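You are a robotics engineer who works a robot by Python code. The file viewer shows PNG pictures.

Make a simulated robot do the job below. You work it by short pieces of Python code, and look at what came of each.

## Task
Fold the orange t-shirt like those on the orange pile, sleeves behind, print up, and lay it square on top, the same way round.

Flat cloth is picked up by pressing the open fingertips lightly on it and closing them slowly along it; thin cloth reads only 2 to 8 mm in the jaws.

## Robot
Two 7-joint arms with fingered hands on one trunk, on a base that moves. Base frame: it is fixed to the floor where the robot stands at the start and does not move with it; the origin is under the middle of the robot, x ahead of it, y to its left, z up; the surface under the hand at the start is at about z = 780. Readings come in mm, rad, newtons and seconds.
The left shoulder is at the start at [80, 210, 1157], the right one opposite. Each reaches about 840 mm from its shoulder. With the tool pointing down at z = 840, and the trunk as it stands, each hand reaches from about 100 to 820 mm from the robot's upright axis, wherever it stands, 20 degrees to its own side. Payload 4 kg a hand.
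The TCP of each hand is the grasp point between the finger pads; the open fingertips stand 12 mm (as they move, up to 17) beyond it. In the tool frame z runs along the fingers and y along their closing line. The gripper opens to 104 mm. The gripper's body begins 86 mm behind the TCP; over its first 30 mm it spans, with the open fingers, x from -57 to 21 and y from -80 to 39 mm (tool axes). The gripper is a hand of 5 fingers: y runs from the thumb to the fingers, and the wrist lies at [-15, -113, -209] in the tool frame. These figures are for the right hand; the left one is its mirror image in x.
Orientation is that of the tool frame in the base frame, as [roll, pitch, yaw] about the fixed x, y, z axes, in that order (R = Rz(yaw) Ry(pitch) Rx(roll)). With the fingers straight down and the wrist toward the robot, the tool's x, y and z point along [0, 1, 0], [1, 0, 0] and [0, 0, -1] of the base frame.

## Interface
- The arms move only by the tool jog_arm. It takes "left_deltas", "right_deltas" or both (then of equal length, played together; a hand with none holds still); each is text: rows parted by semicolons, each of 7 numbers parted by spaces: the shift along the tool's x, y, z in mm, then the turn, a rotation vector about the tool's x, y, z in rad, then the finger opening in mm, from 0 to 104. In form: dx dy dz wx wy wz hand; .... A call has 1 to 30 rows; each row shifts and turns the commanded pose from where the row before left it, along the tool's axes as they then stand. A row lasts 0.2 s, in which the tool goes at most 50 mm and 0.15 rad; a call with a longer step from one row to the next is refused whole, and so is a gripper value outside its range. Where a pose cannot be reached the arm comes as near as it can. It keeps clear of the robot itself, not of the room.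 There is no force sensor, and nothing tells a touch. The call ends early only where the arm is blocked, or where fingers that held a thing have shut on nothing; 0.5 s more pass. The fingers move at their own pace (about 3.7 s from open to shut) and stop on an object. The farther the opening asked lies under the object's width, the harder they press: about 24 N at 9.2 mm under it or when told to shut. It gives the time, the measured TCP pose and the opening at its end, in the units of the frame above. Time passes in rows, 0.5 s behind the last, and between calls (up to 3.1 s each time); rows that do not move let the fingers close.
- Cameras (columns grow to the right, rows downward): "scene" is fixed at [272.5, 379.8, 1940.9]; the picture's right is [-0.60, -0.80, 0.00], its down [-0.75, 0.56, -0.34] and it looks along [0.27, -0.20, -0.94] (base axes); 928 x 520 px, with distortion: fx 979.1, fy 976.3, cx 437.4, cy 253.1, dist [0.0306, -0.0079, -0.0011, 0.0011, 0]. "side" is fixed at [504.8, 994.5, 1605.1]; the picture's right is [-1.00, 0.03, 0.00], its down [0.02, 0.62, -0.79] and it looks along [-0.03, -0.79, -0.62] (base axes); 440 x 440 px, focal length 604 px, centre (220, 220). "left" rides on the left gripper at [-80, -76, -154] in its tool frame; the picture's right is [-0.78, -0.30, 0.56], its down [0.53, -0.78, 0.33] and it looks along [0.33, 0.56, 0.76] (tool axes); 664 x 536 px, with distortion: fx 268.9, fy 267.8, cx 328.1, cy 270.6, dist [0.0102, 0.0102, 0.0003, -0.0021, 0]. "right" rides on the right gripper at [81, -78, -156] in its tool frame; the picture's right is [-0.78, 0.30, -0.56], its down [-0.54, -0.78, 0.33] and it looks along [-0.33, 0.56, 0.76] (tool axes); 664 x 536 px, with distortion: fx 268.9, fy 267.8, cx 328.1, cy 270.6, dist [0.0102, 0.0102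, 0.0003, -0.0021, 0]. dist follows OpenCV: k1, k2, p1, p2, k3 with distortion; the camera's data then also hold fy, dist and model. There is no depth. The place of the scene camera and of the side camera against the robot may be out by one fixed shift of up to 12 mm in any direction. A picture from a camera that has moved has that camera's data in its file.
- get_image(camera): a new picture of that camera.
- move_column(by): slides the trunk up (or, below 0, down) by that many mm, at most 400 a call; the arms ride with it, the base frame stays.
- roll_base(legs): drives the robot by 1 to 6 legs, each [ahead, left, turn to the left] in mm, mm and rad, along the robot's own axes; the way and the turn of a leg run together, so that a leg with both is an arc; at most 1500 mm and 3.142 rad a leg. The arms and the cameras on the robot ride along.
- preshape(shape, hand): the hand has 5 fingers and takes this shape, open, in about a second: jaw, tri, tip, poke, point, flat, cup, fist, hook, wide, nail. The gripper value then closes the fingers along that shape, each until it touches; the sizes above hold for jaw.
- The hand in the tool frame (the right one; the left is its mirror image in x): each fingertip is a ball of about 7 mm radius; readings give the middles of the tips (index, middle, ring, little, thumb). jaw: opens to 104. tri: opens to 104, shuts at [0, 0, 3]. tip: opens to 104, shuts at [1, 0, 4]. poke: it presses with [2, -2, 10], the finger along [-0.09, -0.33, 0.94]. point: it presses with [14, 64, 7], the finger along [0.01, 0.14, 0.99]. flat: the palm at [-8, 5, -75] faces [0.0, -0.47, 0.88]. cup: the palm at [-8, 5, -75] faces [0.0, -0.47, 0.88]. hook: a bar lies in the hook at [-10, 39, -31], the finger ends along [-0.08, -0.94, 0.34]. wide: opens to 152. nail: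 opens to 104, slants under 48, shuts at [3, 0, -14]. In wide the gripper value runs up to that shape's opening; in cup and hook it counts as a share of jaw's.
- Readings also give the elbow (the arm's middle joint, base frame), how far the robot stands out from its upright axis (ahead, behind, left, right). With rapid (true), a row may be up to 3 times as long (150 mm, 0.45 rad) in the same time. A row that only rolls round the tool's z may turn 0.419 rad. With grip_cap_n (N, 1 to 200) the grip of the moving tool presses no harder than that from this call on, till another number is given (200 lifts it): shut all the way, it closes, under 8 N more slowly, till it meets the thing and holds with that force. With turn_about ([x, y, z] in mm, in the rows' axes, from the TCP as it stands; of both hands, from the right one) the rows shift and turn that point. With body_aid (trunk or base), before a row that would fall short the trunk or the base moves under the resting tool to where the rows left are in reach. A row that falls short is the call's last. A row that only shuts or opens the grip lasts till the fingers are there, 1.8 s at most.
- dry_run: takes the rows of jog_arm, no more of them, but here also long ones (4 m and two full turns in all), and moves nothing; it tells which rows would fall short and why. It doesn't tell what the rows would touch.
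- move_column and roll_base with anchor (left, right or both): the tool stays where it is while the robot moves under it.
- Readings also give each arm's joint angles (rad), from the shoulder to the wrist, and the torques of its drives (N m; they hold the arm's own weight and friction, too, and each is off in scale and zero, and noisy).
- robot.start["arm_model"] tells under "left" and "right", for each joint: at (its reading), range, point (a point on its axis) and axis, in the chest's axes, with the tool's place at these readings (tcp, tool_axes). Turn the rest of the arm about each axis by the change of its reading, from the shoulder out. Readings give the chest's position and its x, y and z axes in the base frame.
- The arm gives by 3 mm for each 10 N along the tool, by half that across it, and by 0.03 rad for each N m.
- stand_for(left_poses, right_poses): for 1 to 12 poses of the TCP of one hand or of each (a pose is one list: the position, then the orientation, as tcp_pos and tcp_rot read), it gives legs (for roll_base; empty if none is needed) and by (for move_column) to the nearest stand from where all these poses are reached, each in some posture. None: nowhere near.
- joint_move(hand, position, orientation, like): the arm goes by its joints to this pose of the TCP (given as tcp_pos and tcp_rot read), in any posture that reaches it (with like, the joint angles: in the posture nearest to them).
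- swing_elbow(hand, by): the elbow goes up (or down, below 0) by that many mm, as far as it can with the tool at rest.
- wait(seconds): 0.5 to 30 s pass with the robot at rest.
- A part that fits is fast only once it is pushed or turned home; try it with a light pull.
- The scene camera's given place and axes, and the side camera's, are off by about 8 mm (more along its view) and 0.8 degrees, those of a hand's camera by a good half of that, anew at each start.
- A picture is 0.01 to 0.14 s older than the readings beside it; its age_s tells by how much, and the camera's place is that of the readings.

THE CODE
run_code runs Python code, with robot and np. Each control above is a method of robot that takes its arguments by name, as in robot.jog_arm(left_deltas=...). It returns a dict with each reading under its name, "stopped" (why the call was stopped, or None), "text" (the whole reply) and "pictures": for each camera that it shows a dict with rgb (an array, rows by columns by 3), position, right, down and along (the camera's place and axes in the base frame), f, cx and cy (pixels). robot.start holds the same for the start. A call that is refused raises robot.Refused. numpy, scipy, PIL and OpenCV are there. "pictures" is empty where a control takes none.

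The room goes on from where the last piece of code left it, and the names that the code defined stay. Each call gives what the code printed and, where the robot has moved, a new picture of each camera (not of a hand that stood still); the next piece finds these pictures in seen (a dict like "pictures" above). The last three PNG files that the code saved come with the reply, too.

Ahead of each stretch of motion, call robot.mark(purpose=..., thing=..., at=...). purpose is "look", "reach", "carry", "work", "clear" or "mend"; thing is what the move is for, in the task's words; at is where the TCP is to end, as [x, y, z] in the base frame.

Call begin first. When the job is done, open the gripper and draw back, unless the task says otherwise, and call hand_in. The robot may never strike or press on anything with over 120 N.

Request:
begin()

```text
The code runs in /workdir/runs/start0.
clock: 0.0
left_tcp_pos: [376.7, 364.2, 1051.9]
left_tcp_rot: [-3.14, 0.002, 1.571]
left_grip_width: 103.7
left_shape: jaw
left_fingertips: [[-6.0, 57.8, 3.2], [10.6, 59.2, 3.7], [28.1, 60.0, 0.1], [43.1, 56.6, -19.2], [-0.2, -58.7, 1.9]]
left_joint angles: [1.569, 1.314, -0.895, 2.084, 1.398, -1.681, 0.347]
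left_joint torques: [-0.09, 7.15, 4.8, -0.24, -0.27, 0.72, 0.02]
left_elbow: [65.0, 497.0, 1069.0]
right_tcp_pos: [550.2, 23.1, 1091.9]
right_tcp_rot: [3.142, 0.002, 1.567]
right_grip_width: 103.7
right_shape: jaw
right_fingertips: [[6.1, 59.0, 2.6], [-11.4, 59.2, 3.7], [-27.6, 59.0, 0.5], [-42.3, 57.1, -19.2], [-0.5, -60.2, 1.9]]
right_joint angles: [-0.988, 1.375, 0.688, 1.37, -1.025, -1.705, -0.054]
right_joint torques: [0.64, 13.31, -3.93, 2.04, 0.09, 0.6, 0.21]
right_elbow: [230.0, 40.0, 1084.0]
trunk travel left (down, up): [-532.0, 308.0]
robot x, y, heading: [-1.5, 2.9, 0.001]
stands out: [630.0, 270.0, 560.0, 300.0]
chest position: [2.4, 2.2, 1157.0]
chest axes: [[1.0, 0.0, -0.0021], [0.0, 1.0, -0.0019], [0.0021, 0.0019, 1.0]]
at 0 s; pictures: scene, right, left, side
```

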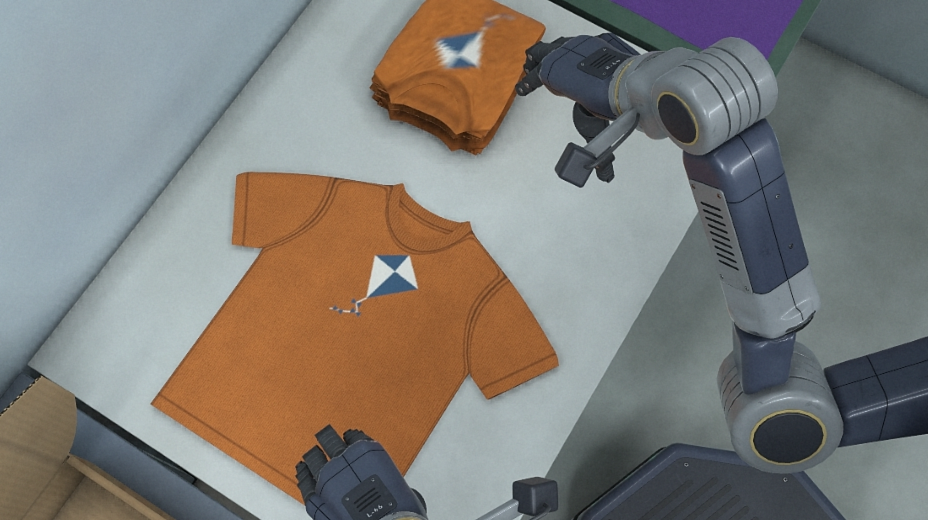

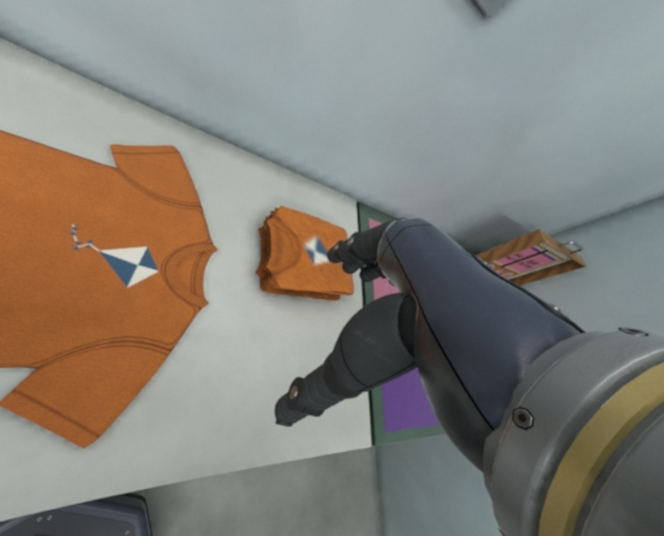

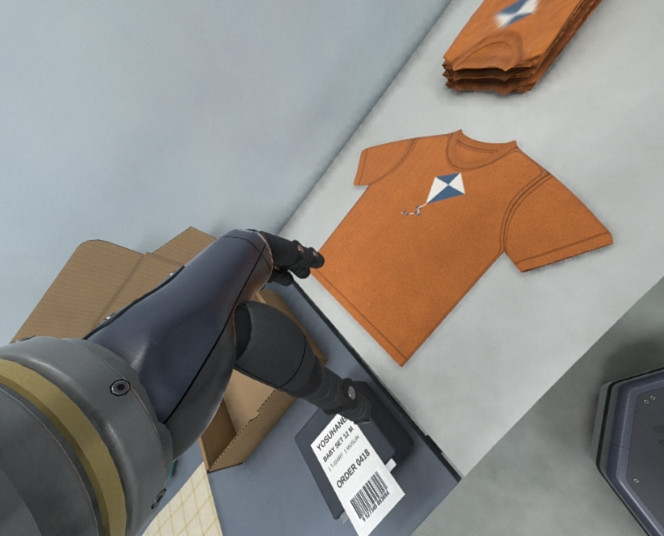

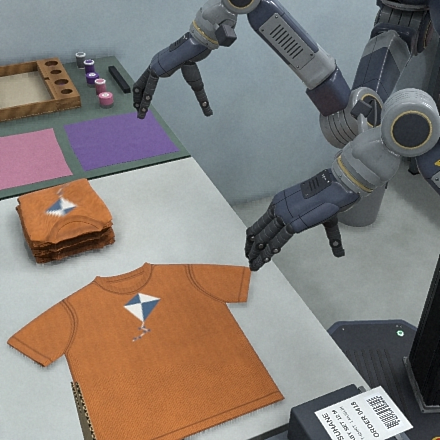

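```python
import numpy as np, cv2, json
from PIL import Image
st=robot.start
print(st.keys())
for k,v in st['pictures'].items():
    print(k,{a:(b if a!='rgb' else b.shape) for a,b in v.items()})
print(st['arm_model'])
print([m for m in dir(robot) if not m.startswith('_')])
```

```text
dict_keys(['stopped', 'text', 'clock', 'left_tcp_pos', 'left_tcp_rot', 'left_grip_width', 'left_shape', 'left_fingertips', 'left_joint angles', 'left_joint torques', 'left_elbow', 'right_tcp_pos', 'right_tcp_rot', 'right_grip_width', 'right_shape', 'right_fingertips', 'right_joint angles', 'right_joint torques', 'right_elbow', 'trunk travel left (down, up)', 'robot x, y, heading', 'stands out', 'chest position', 'chest axes', 'pictures', 'arm_model'])
scene {'position': array([ 272.5,  379.8, 1940.9]), 'right': array([-0.5983, -0.8013,  0.    ]), 'down': array([-0.7544,  0.5633, -0.3369]), 'along': array([ 0.27  , -0.2016, -0.9415]), 'f': 979.1, 'cx': 437.4, 'cy': 253.1, 'fy': 976.3, 'dist': array([ 0.0306, -0.0079, -0.0011,  0.0011,  0.    ]), 'model': 'radial', 'age_s': 0.046, 'rgb': (520, 928, 3)}
right {'position': array([ 472.7,  104.6, 1246.9]), 'right': array([ 0.2927, -0.7752,  0.5598]), 'down': array([-0.7791, -0.5328, -0.3305]), 'along': array([ 0.5544, -0.3393, -0.7599]), 'f': 268.9, 'cx': 328.1, 'cy': 270.6, 'fy': 267.8, 'dist': array([ 0.0102,  0.0102,  0.0003, -0.0021,  0.    ]), 'model': 'radial', 'age_s': 0.05, 'rgb': (536, 664, 3)}
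left {'position': array([ 302.3,  284.7, 1205.6]), 'right': array([-0.299 , -0.7781, -0.5525]), 'down': array([-0.7769,  0.5346, -0.3324]), 'along': array([ 0.5541,  0.3299, -0.7644]), 'f': 268.9, 'cx': 328.1, 'cy': 270.6, 'fy': 267.8, 'dist': array([ 0.0102,  0.0102,  0.0003, -0.0021,  0.    ]), 'model': 'radial', 'age_s': 0.05, 'rgb': (536, 664, 3)}
side {'position': array([ 504.8,  994.5, 1605.1]), 'right': array([-0.9995,  0.0321,  0.    ]), 'down': array([ 0.0198,  0.6168, -0.7869]), 'along': array([-0.0253, -0.7865, -0.6171]), 'f': 604.4, 'cx': 220.0, 'cy': 220.0, 'age_s': 0.053, 'rgb': (440, 440, 3)}
{'left': {'at': [1.5694, 1.31441, -0.89605, 2.08357, 1.39853, -1.68162, 0.34662], 'range': [[-1.8675, 1.8675], [-1.15192, 2.16421], [-2.56563, 2.56563], [0.03491, 2.56563], [-2.86234, 2.86234], [-2.00713, 2.00713], [-3.00197, 3.00197]], 'point': [[77.5, 207.7, 70.7], [77.6, 207.8, 0.7], [77.8, 294.9, -22.0], [62.6, 495.0, -87.0], [120.1, 444.1, -26.0], [258.5, 375.0, 107.0], [300.7, 375.1, 51.1]], 'axis': [[-0.0021, -0.0019, 1.0], [1.0, -0.0015, 0.0021], [-0.0019, -0.9678, 0.2518], [0.626, -0.1975, -0.7544], [-0.6786, 0.3387, -0.6517], [-0.2713, -0.9402, -0.2062], [-0.6034, -0.0008, 0.7975]], 'slides': [False, False, False, False, False, False, False], 'tcp': [372.4, 360.2, -102.1], 'tool_axes': [[0.0004, 1.0, 0.0013], [1.0, -0.0004, 0.0019], [0.0019, 0.0013, -1.0]]}, 'right': {'at': [-0.98838, 1.37619, 0.68766, 1.36991, -1.02364, -1.70501, -0.05498], 'range': [[-1.8675, 1.8675], [-1.15192, 2.16421], [-2.56563, 2.56563], [0.03491, 2.56563], [-2.86234, 2.86234], [-2.00713, 2.00713], [-3.00197, 3.00197]], 'point': [[77.5, -212.3, 69.9], [77.6, -212.2, -0.1], [126.2, -138.4, -17.3], [227.4, 38.2, -72.5], [287.1, 15.7, 2.0], [431.2, 4.0, 145.9], [473.6, 3.9, 90.2]], 'axis':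 [[0.0021, 0.0019, -1.0], [0.8351, -0.5501, 0.0007], [0.5401, 0.8197, -0.1908], [0.5791, -0.5264, -0.6225], [0.7062, -0.0577, 0.7057], [-0.0467, -0.9983, -0.0349], [0.6057, -0.0005, -0.7957]], 'slides': [False, False, False, False, False, False, False], 'tcp': [545.7, 19.0, -62.7], 'tool_axes': [[0.003, 1.0, 0.0016], [1.0, -0.003, 0.0049], [0.0049, 0.0016, -1.0]]}}
['Refused', 'start']
at 0 s; pictures: none, as the robot has not moved
```

```python
def camR(c): return np.array([c['right'],c['down'],c['along']],float)
def camK(c): return np.array([[c['f'],0,c['cx']],[0,c.get('fy',c['f']),c['cy']],[0,0,1]],float)
def camD(c): return np.array(c.get('dist',np.zeros(5)),float)
def proj(c,P):
    P=np.asarray(P,float).reshape(-1,3)
    Q=(P-np.array(c['position']))@camR(c).T
    x=Q[:,0]/Q[:,2];y=Q[:,1]/Q[:,2]
    k1,k2,p1,p2,k3=camD(c);r2=x*x+y*y
    rad=1+k1*r2+k2*r2**2+k3*r2**3
    xd=x*rad+2*p1*x*y+p2*(r2+2*x*x); yd=y*rad+p1*(r2+2*y*y)+2*p2*x*y
    K=camK(c)
    uv=np.stack([K[0,0]*xd+K[0,2],K[1,1]*yd+K[1,2]],1)
    uv[Q[:,2]<=1]=-1e4
    return uv
def ray(c,uv):
    n=cv2.undistortPoints(np.array(uv,float).reshape(-1,1,2),camK(c),camD(c)).reshape(-1,2)
    d=np.c_[n,np.ones(len(n))]@camR(c)
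    return d/np.linalg.norm(d,axis=1)[:,None]
def onz(c,uv,z):
    d=ray(c,uv);p=np.array(c['position'])
    return p+d*((z-p[2])/d[:,2])[:,None]
def tri(obs):
    A=np.zeros((3,3));b=np.zeros(3)
    L=[]
    for c,uv in obs:
        d=ray(c,uv)[0];M=np.eye(3)-np.outer(d,d);A+=M;b+=M@np.array(c['position']);L.append((M,np.array(c['position'])))
    P=np.linalg.solve(A,b)
    return P,[round(float(np.linalg.norm(M@(P-p))),1) for M,p in L]
def ortho(c,z=780,xr=(200,900),yr=(-450,550),s=1.0,grid=True):
    # picture: up = +x, left = +y
    xs=np.arange(xr[1],xr[0],-1/s);ys=np.arange(yr[1],yr[0],-1/s)
    X,Y=np.meshgrid(xs,ys,indexing='ij')
    uv=proj(c,np.stack([X.ravel(),Y.ravel(),np.full(X.size,z)],1)).astype(np.float32)
    im=cv2.remap(np.ascontiguousarray(c['rgb']),uv[:,0].reshape(X.shape),uv[:,1].reshape(X.shape),cv2.INTER_CUBIC)
    if grid:
        ov=im.copy()
        for x in range(int(np.ceil(xr[0]/50))*50,xr[1]+1,50):
            r=int(round((xr[1]-x)*s));cv2.line(ov,(0,r),(im.shape[1],r),(0,255,255) if x%100==0 else (255,255,255),1)
        for y in range(int(np.ceil(yr[0]/50))*50,yr[1]+1,50):
            r=int(round((yr[1]-y)*s));cv2.line(ov,(r,0),(r,im.shape[0]),(0,255,255) if y%100==0 else (255,255,255),1)
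        im=cv2.addWeighted(ov,0.3,im,0.7,0)
        for x in range(int(np.ceil(xr[0]/50))*50,xr[1]+1,50):
            r=int(round((xr[1]-x)*s));cv2.putText(im,str(x),(2,r-2),cv2.FONT_HERSHEY_SIMPLEX,0.4,(255,0,0),1)
        for y in range(int(np.ceil(yr[0]/50))*50,yr[1]+1,50):
            r=int(round((yr[1]-y)*s));cv2.putText(im,str(y),(r+2,12),cv2.FONT_HERSHEY_SIMPLEX,0.4,(255,0,0),1)
    return im
def save(im,n): Image.fromarray(im).save(n)
def crop(c,box,s=4):
    im=c['rgb'][box[1]:box[3],box[0]:box[2]]
    return cv2.resize(im,None,fx=s,fy=s,interpolation=cv2.INTER_CUBIC)
P0=st['pictures']
save(ortho(P0['scene'],s=1.3),'o1.png');save(ortho(P0['side'],s=1.3),'o2.png');save(ortho(P0['right'],s=1.3),'o3.png')
```

```text
at 0 s; pictures: o1.png, o2.png, o3.png
```

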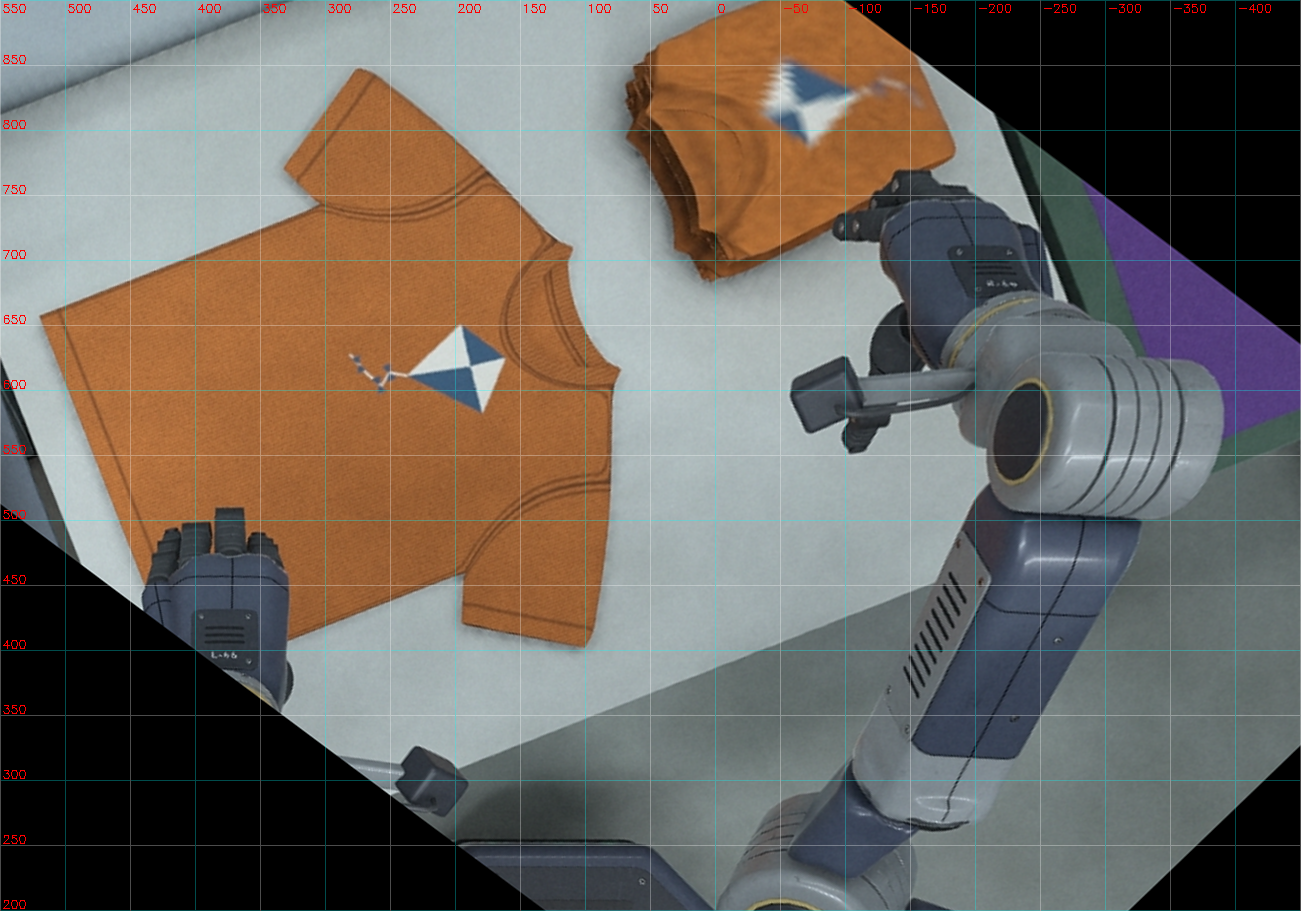

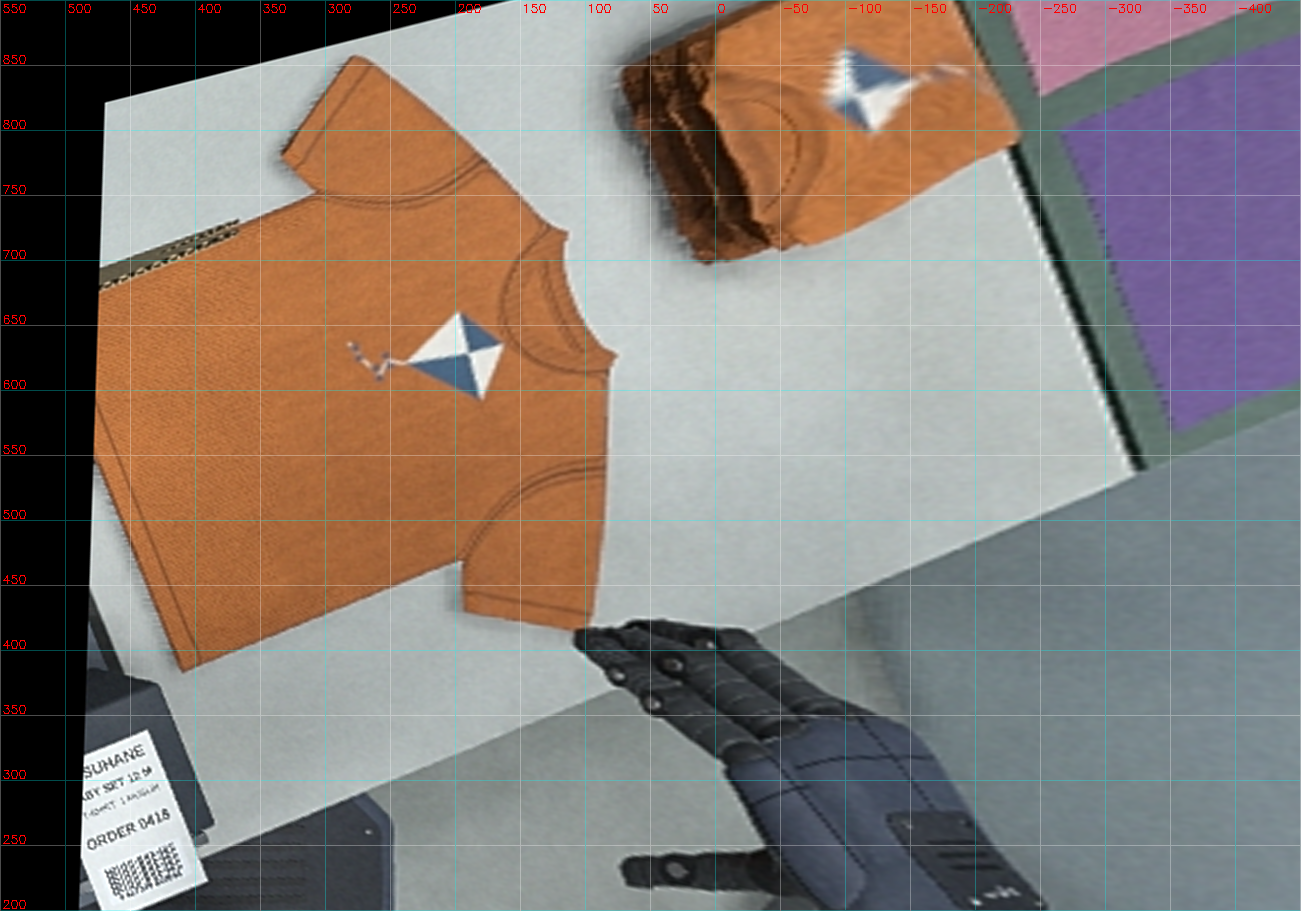

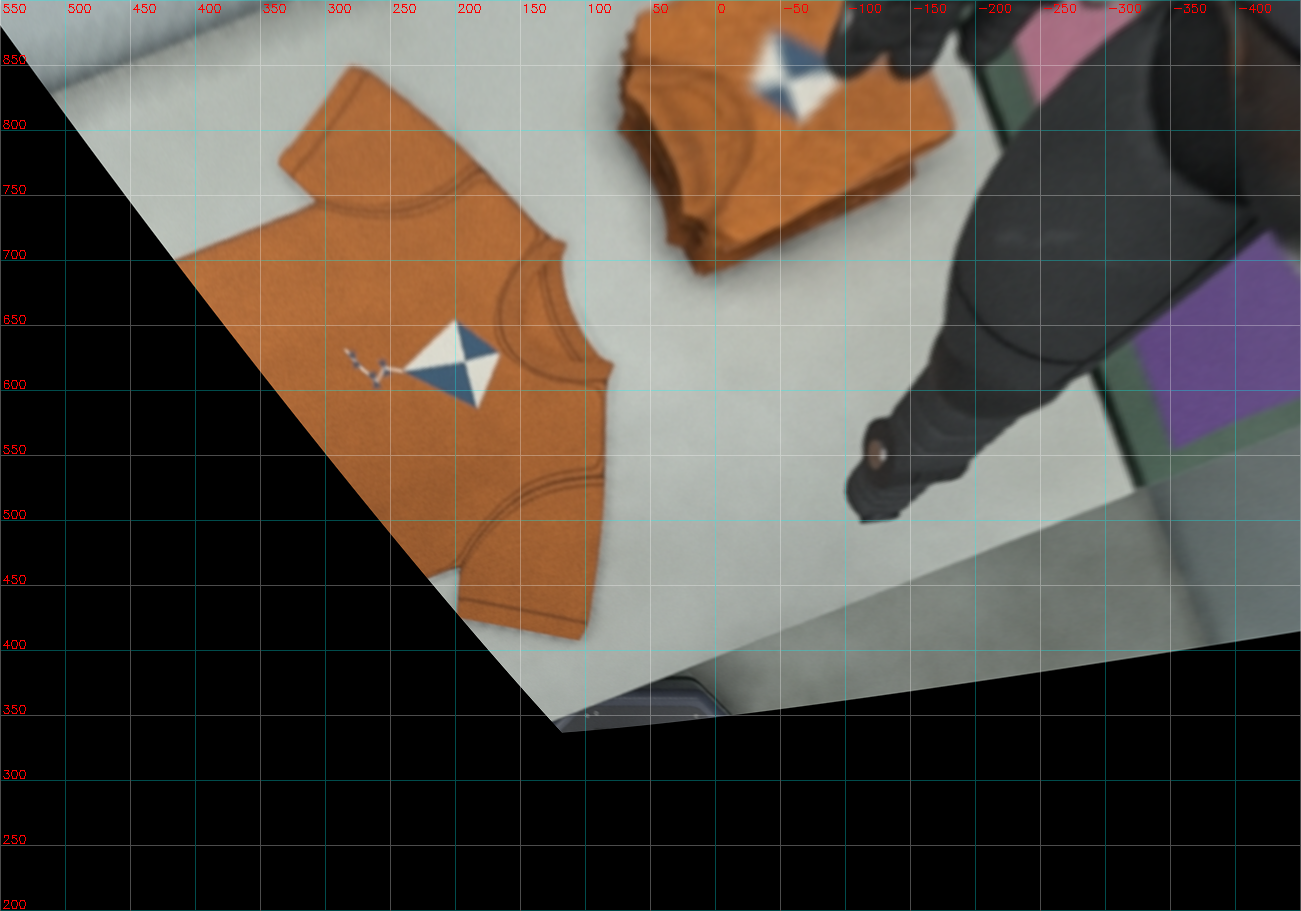

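```python
save(crop(P0['scene'],(350,0,570,170),5),'a.png')
save(crop(P0['side'],(0,160,140,280),7),'b.png')
a=crop(P0['right'],(240,190,380,320),6);b=crop(P0['left'],(430,0,610,130),6)
save(np.hstack([a,b]),'c.png')
```

```text
at 0 s; pictures: a.png, b.png, c.png
```

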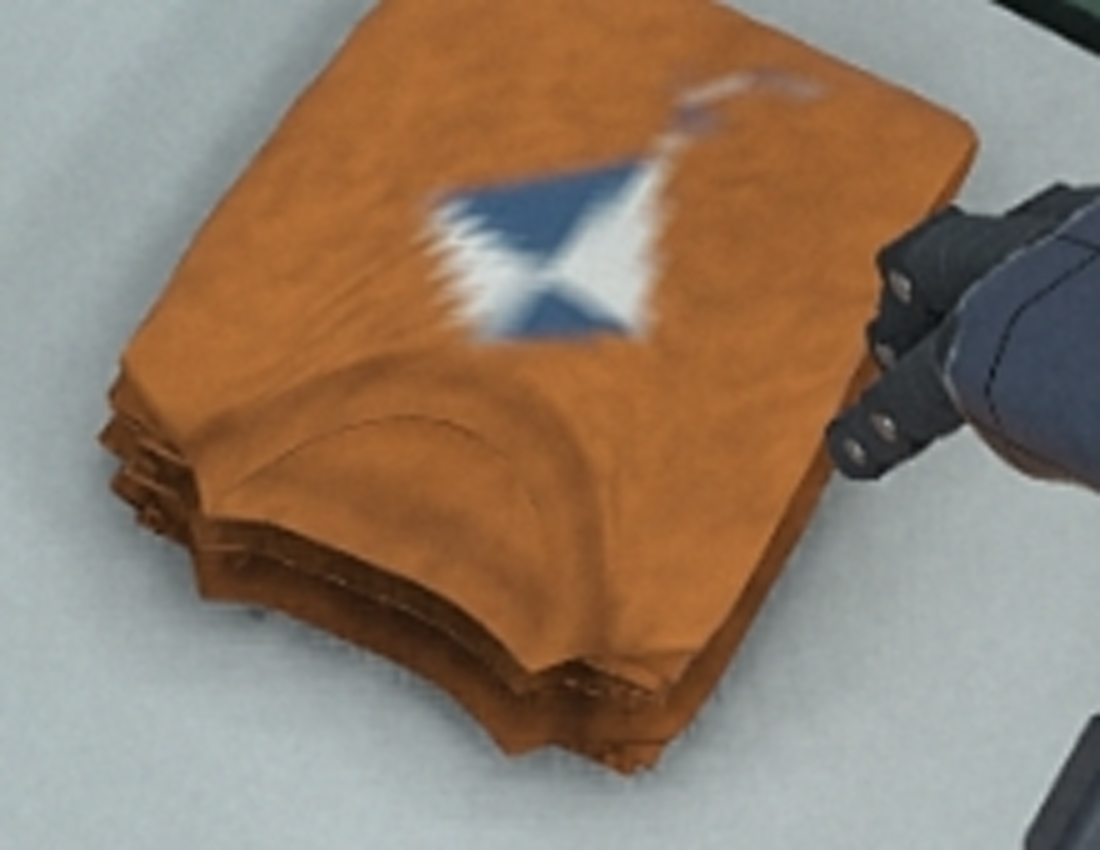

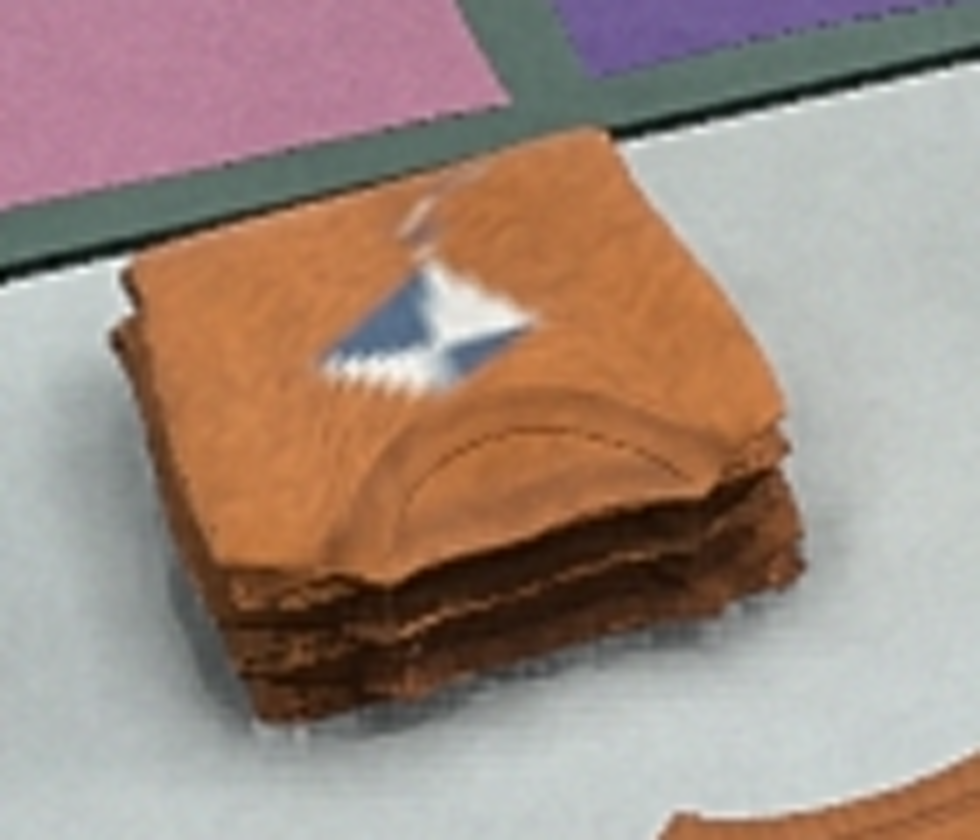

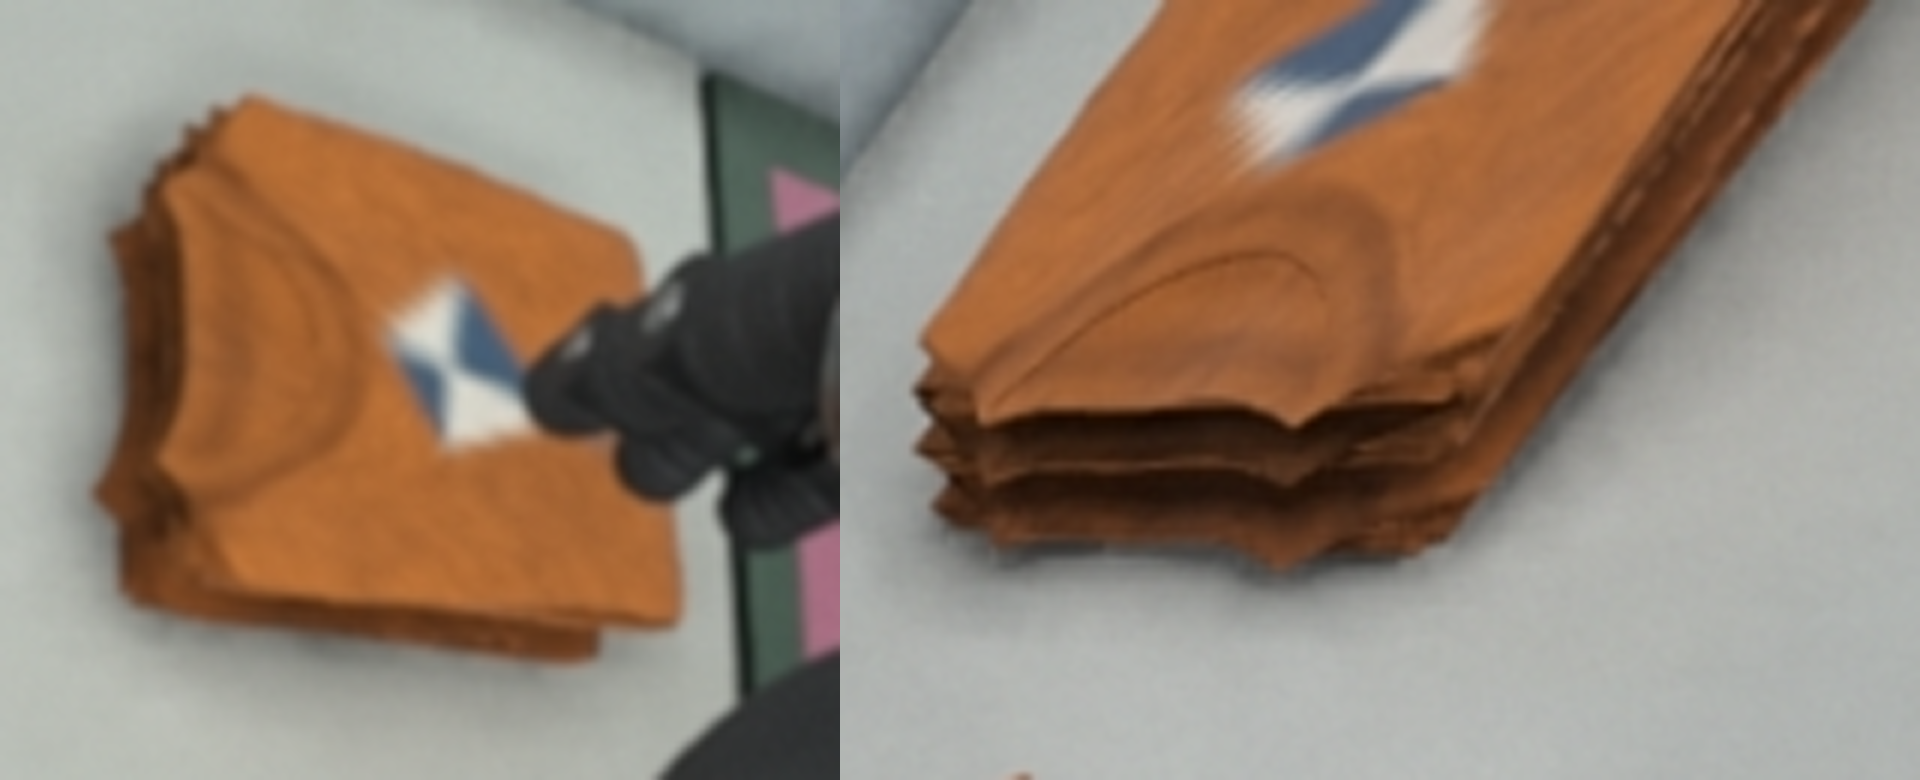

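```python
save(crop(P0['scene'],(320,160,580,410),4),'a.png')
save(crop(P0['left'],(290,110,630,380),4),'b.png')
save(crop(P0['right'],(0,120,240,460),3),'c.png')
```

```text
at 0 s; pictures: a.png, b.png, c.png
```

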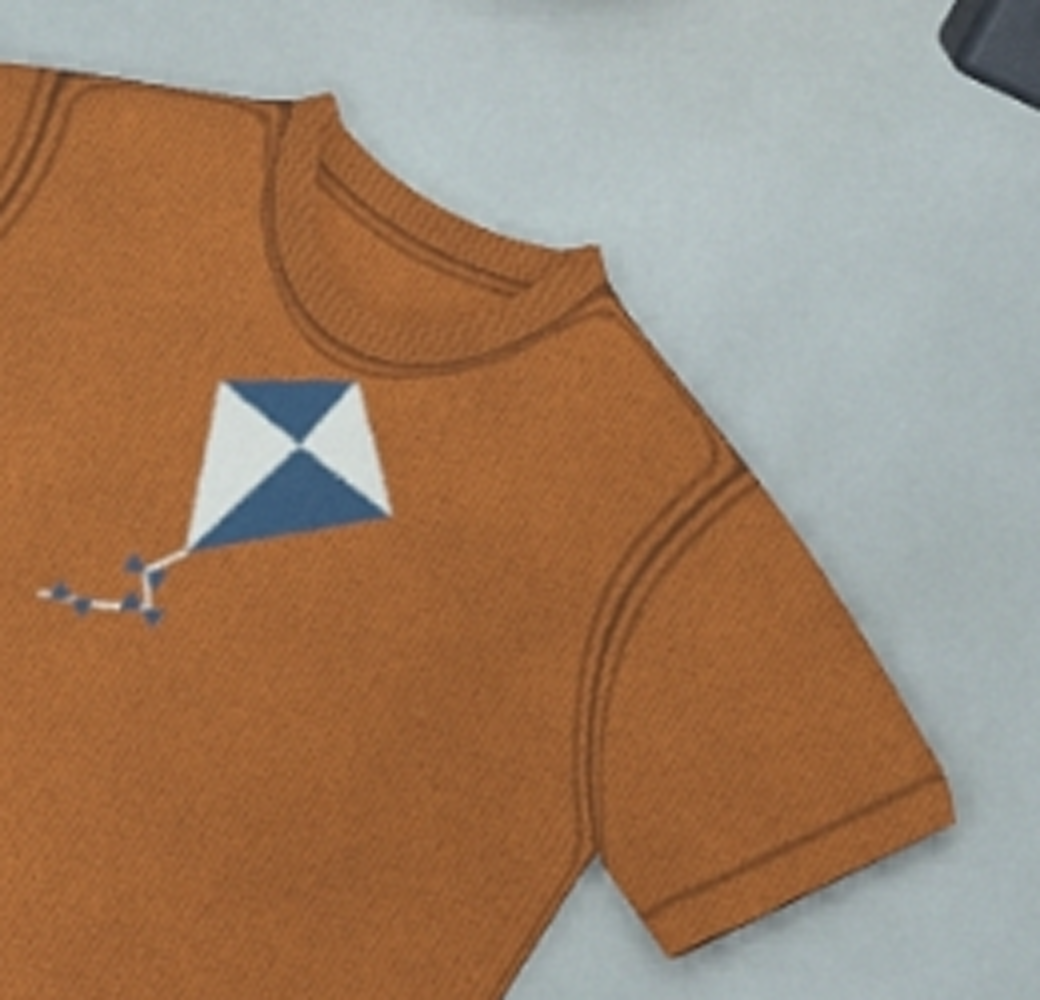

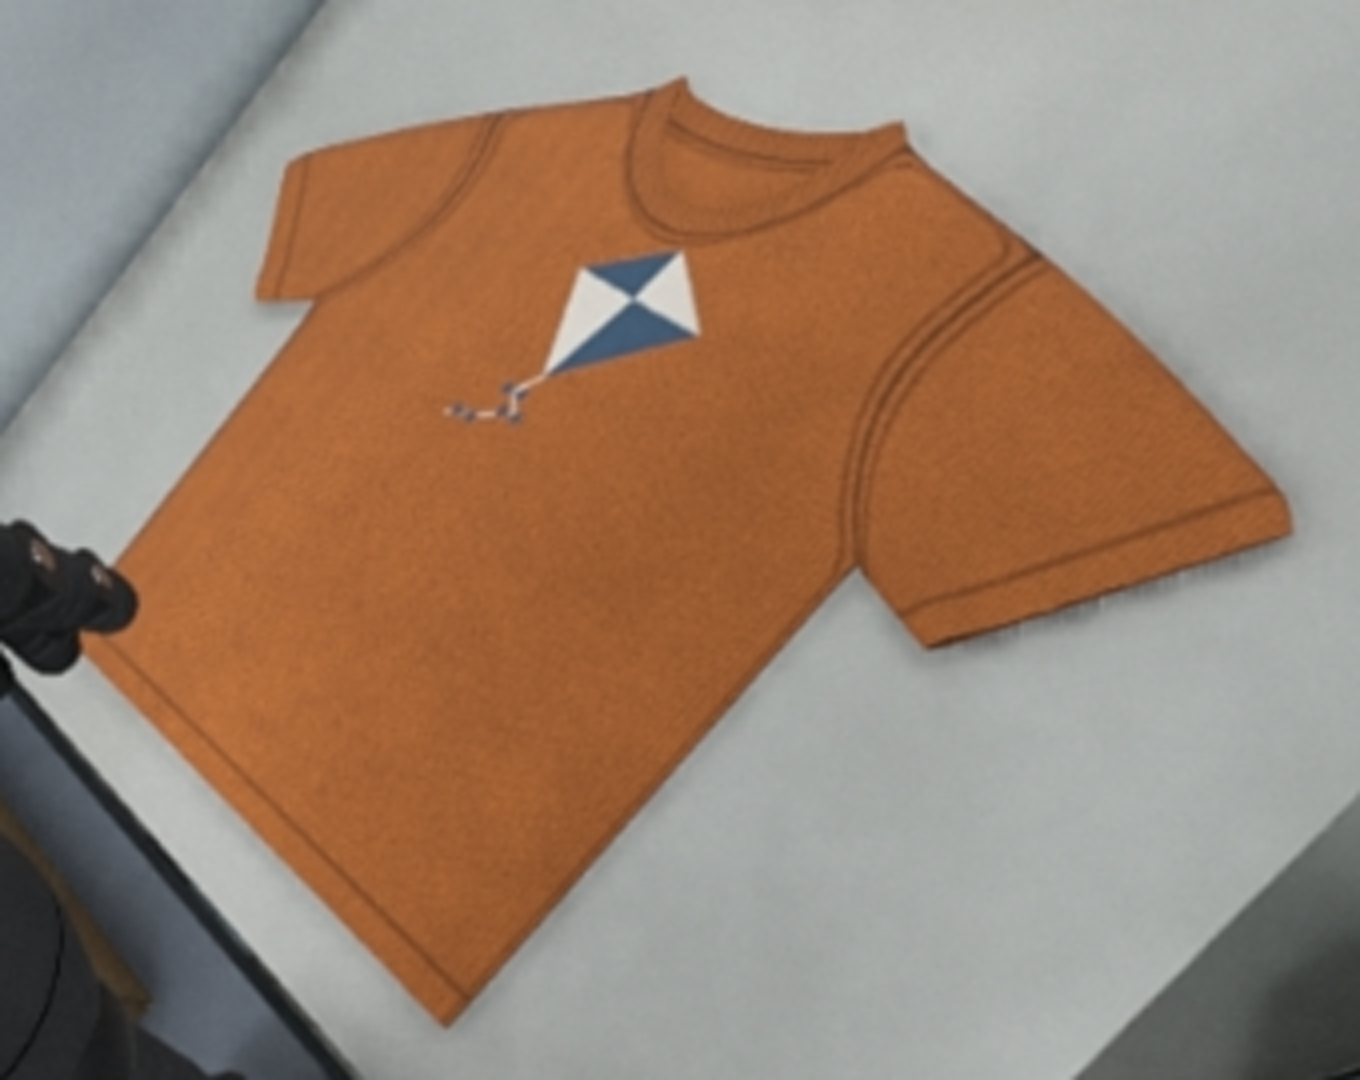

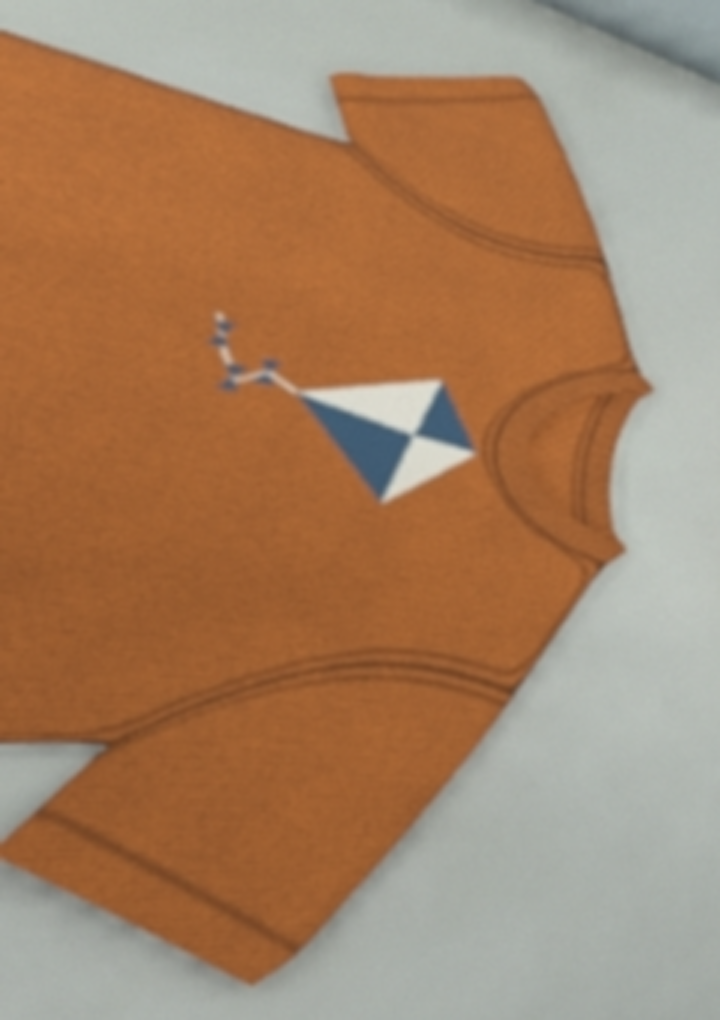

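```python
save(crop(P0['scene'],(0,150,380,520),3),'a.png')
im=crop(P0['side'],(0,0,440,440),3).copy()
def Rrpy(r):
    from scipy.spatial.transform import Rotation as Ro
    return Ro.from_euler('xyz',r).as_matrix()
from scipy.spatial.transform import Rotation as Ro
for h in ['left','right']:
    T=np.array(st[h+'_tcp_pos'])+np.array(st[h+'_fingertips'])@Rrpy(st[h+'_tcp_rot']).T
    for p in proj(P0['side'],T): cv2.circle(im,tuple(np.round((p+.5)*3-.5).astype(int)),3,(0,255,0),-1)
save(im,'b.png')
im=crop(P0['scene'],(0,0,928,520),2).copy()
for h in ['left','right']:
    T=np.array(st[h+'_tcp_pos'])+np.array(st[h+'_fingertips'])@Rrpy(st[h+'_tcp_rot']).T
    for p in proj(P0['scene'],T): cv2.circle(im,tuple(np.round((p+.5)*2-.5).astype(int)),3,(0,255,0),-1)
save(im,'c.png')
```

```text
at 0 s; pictures: a.png, b.png, c.png
```

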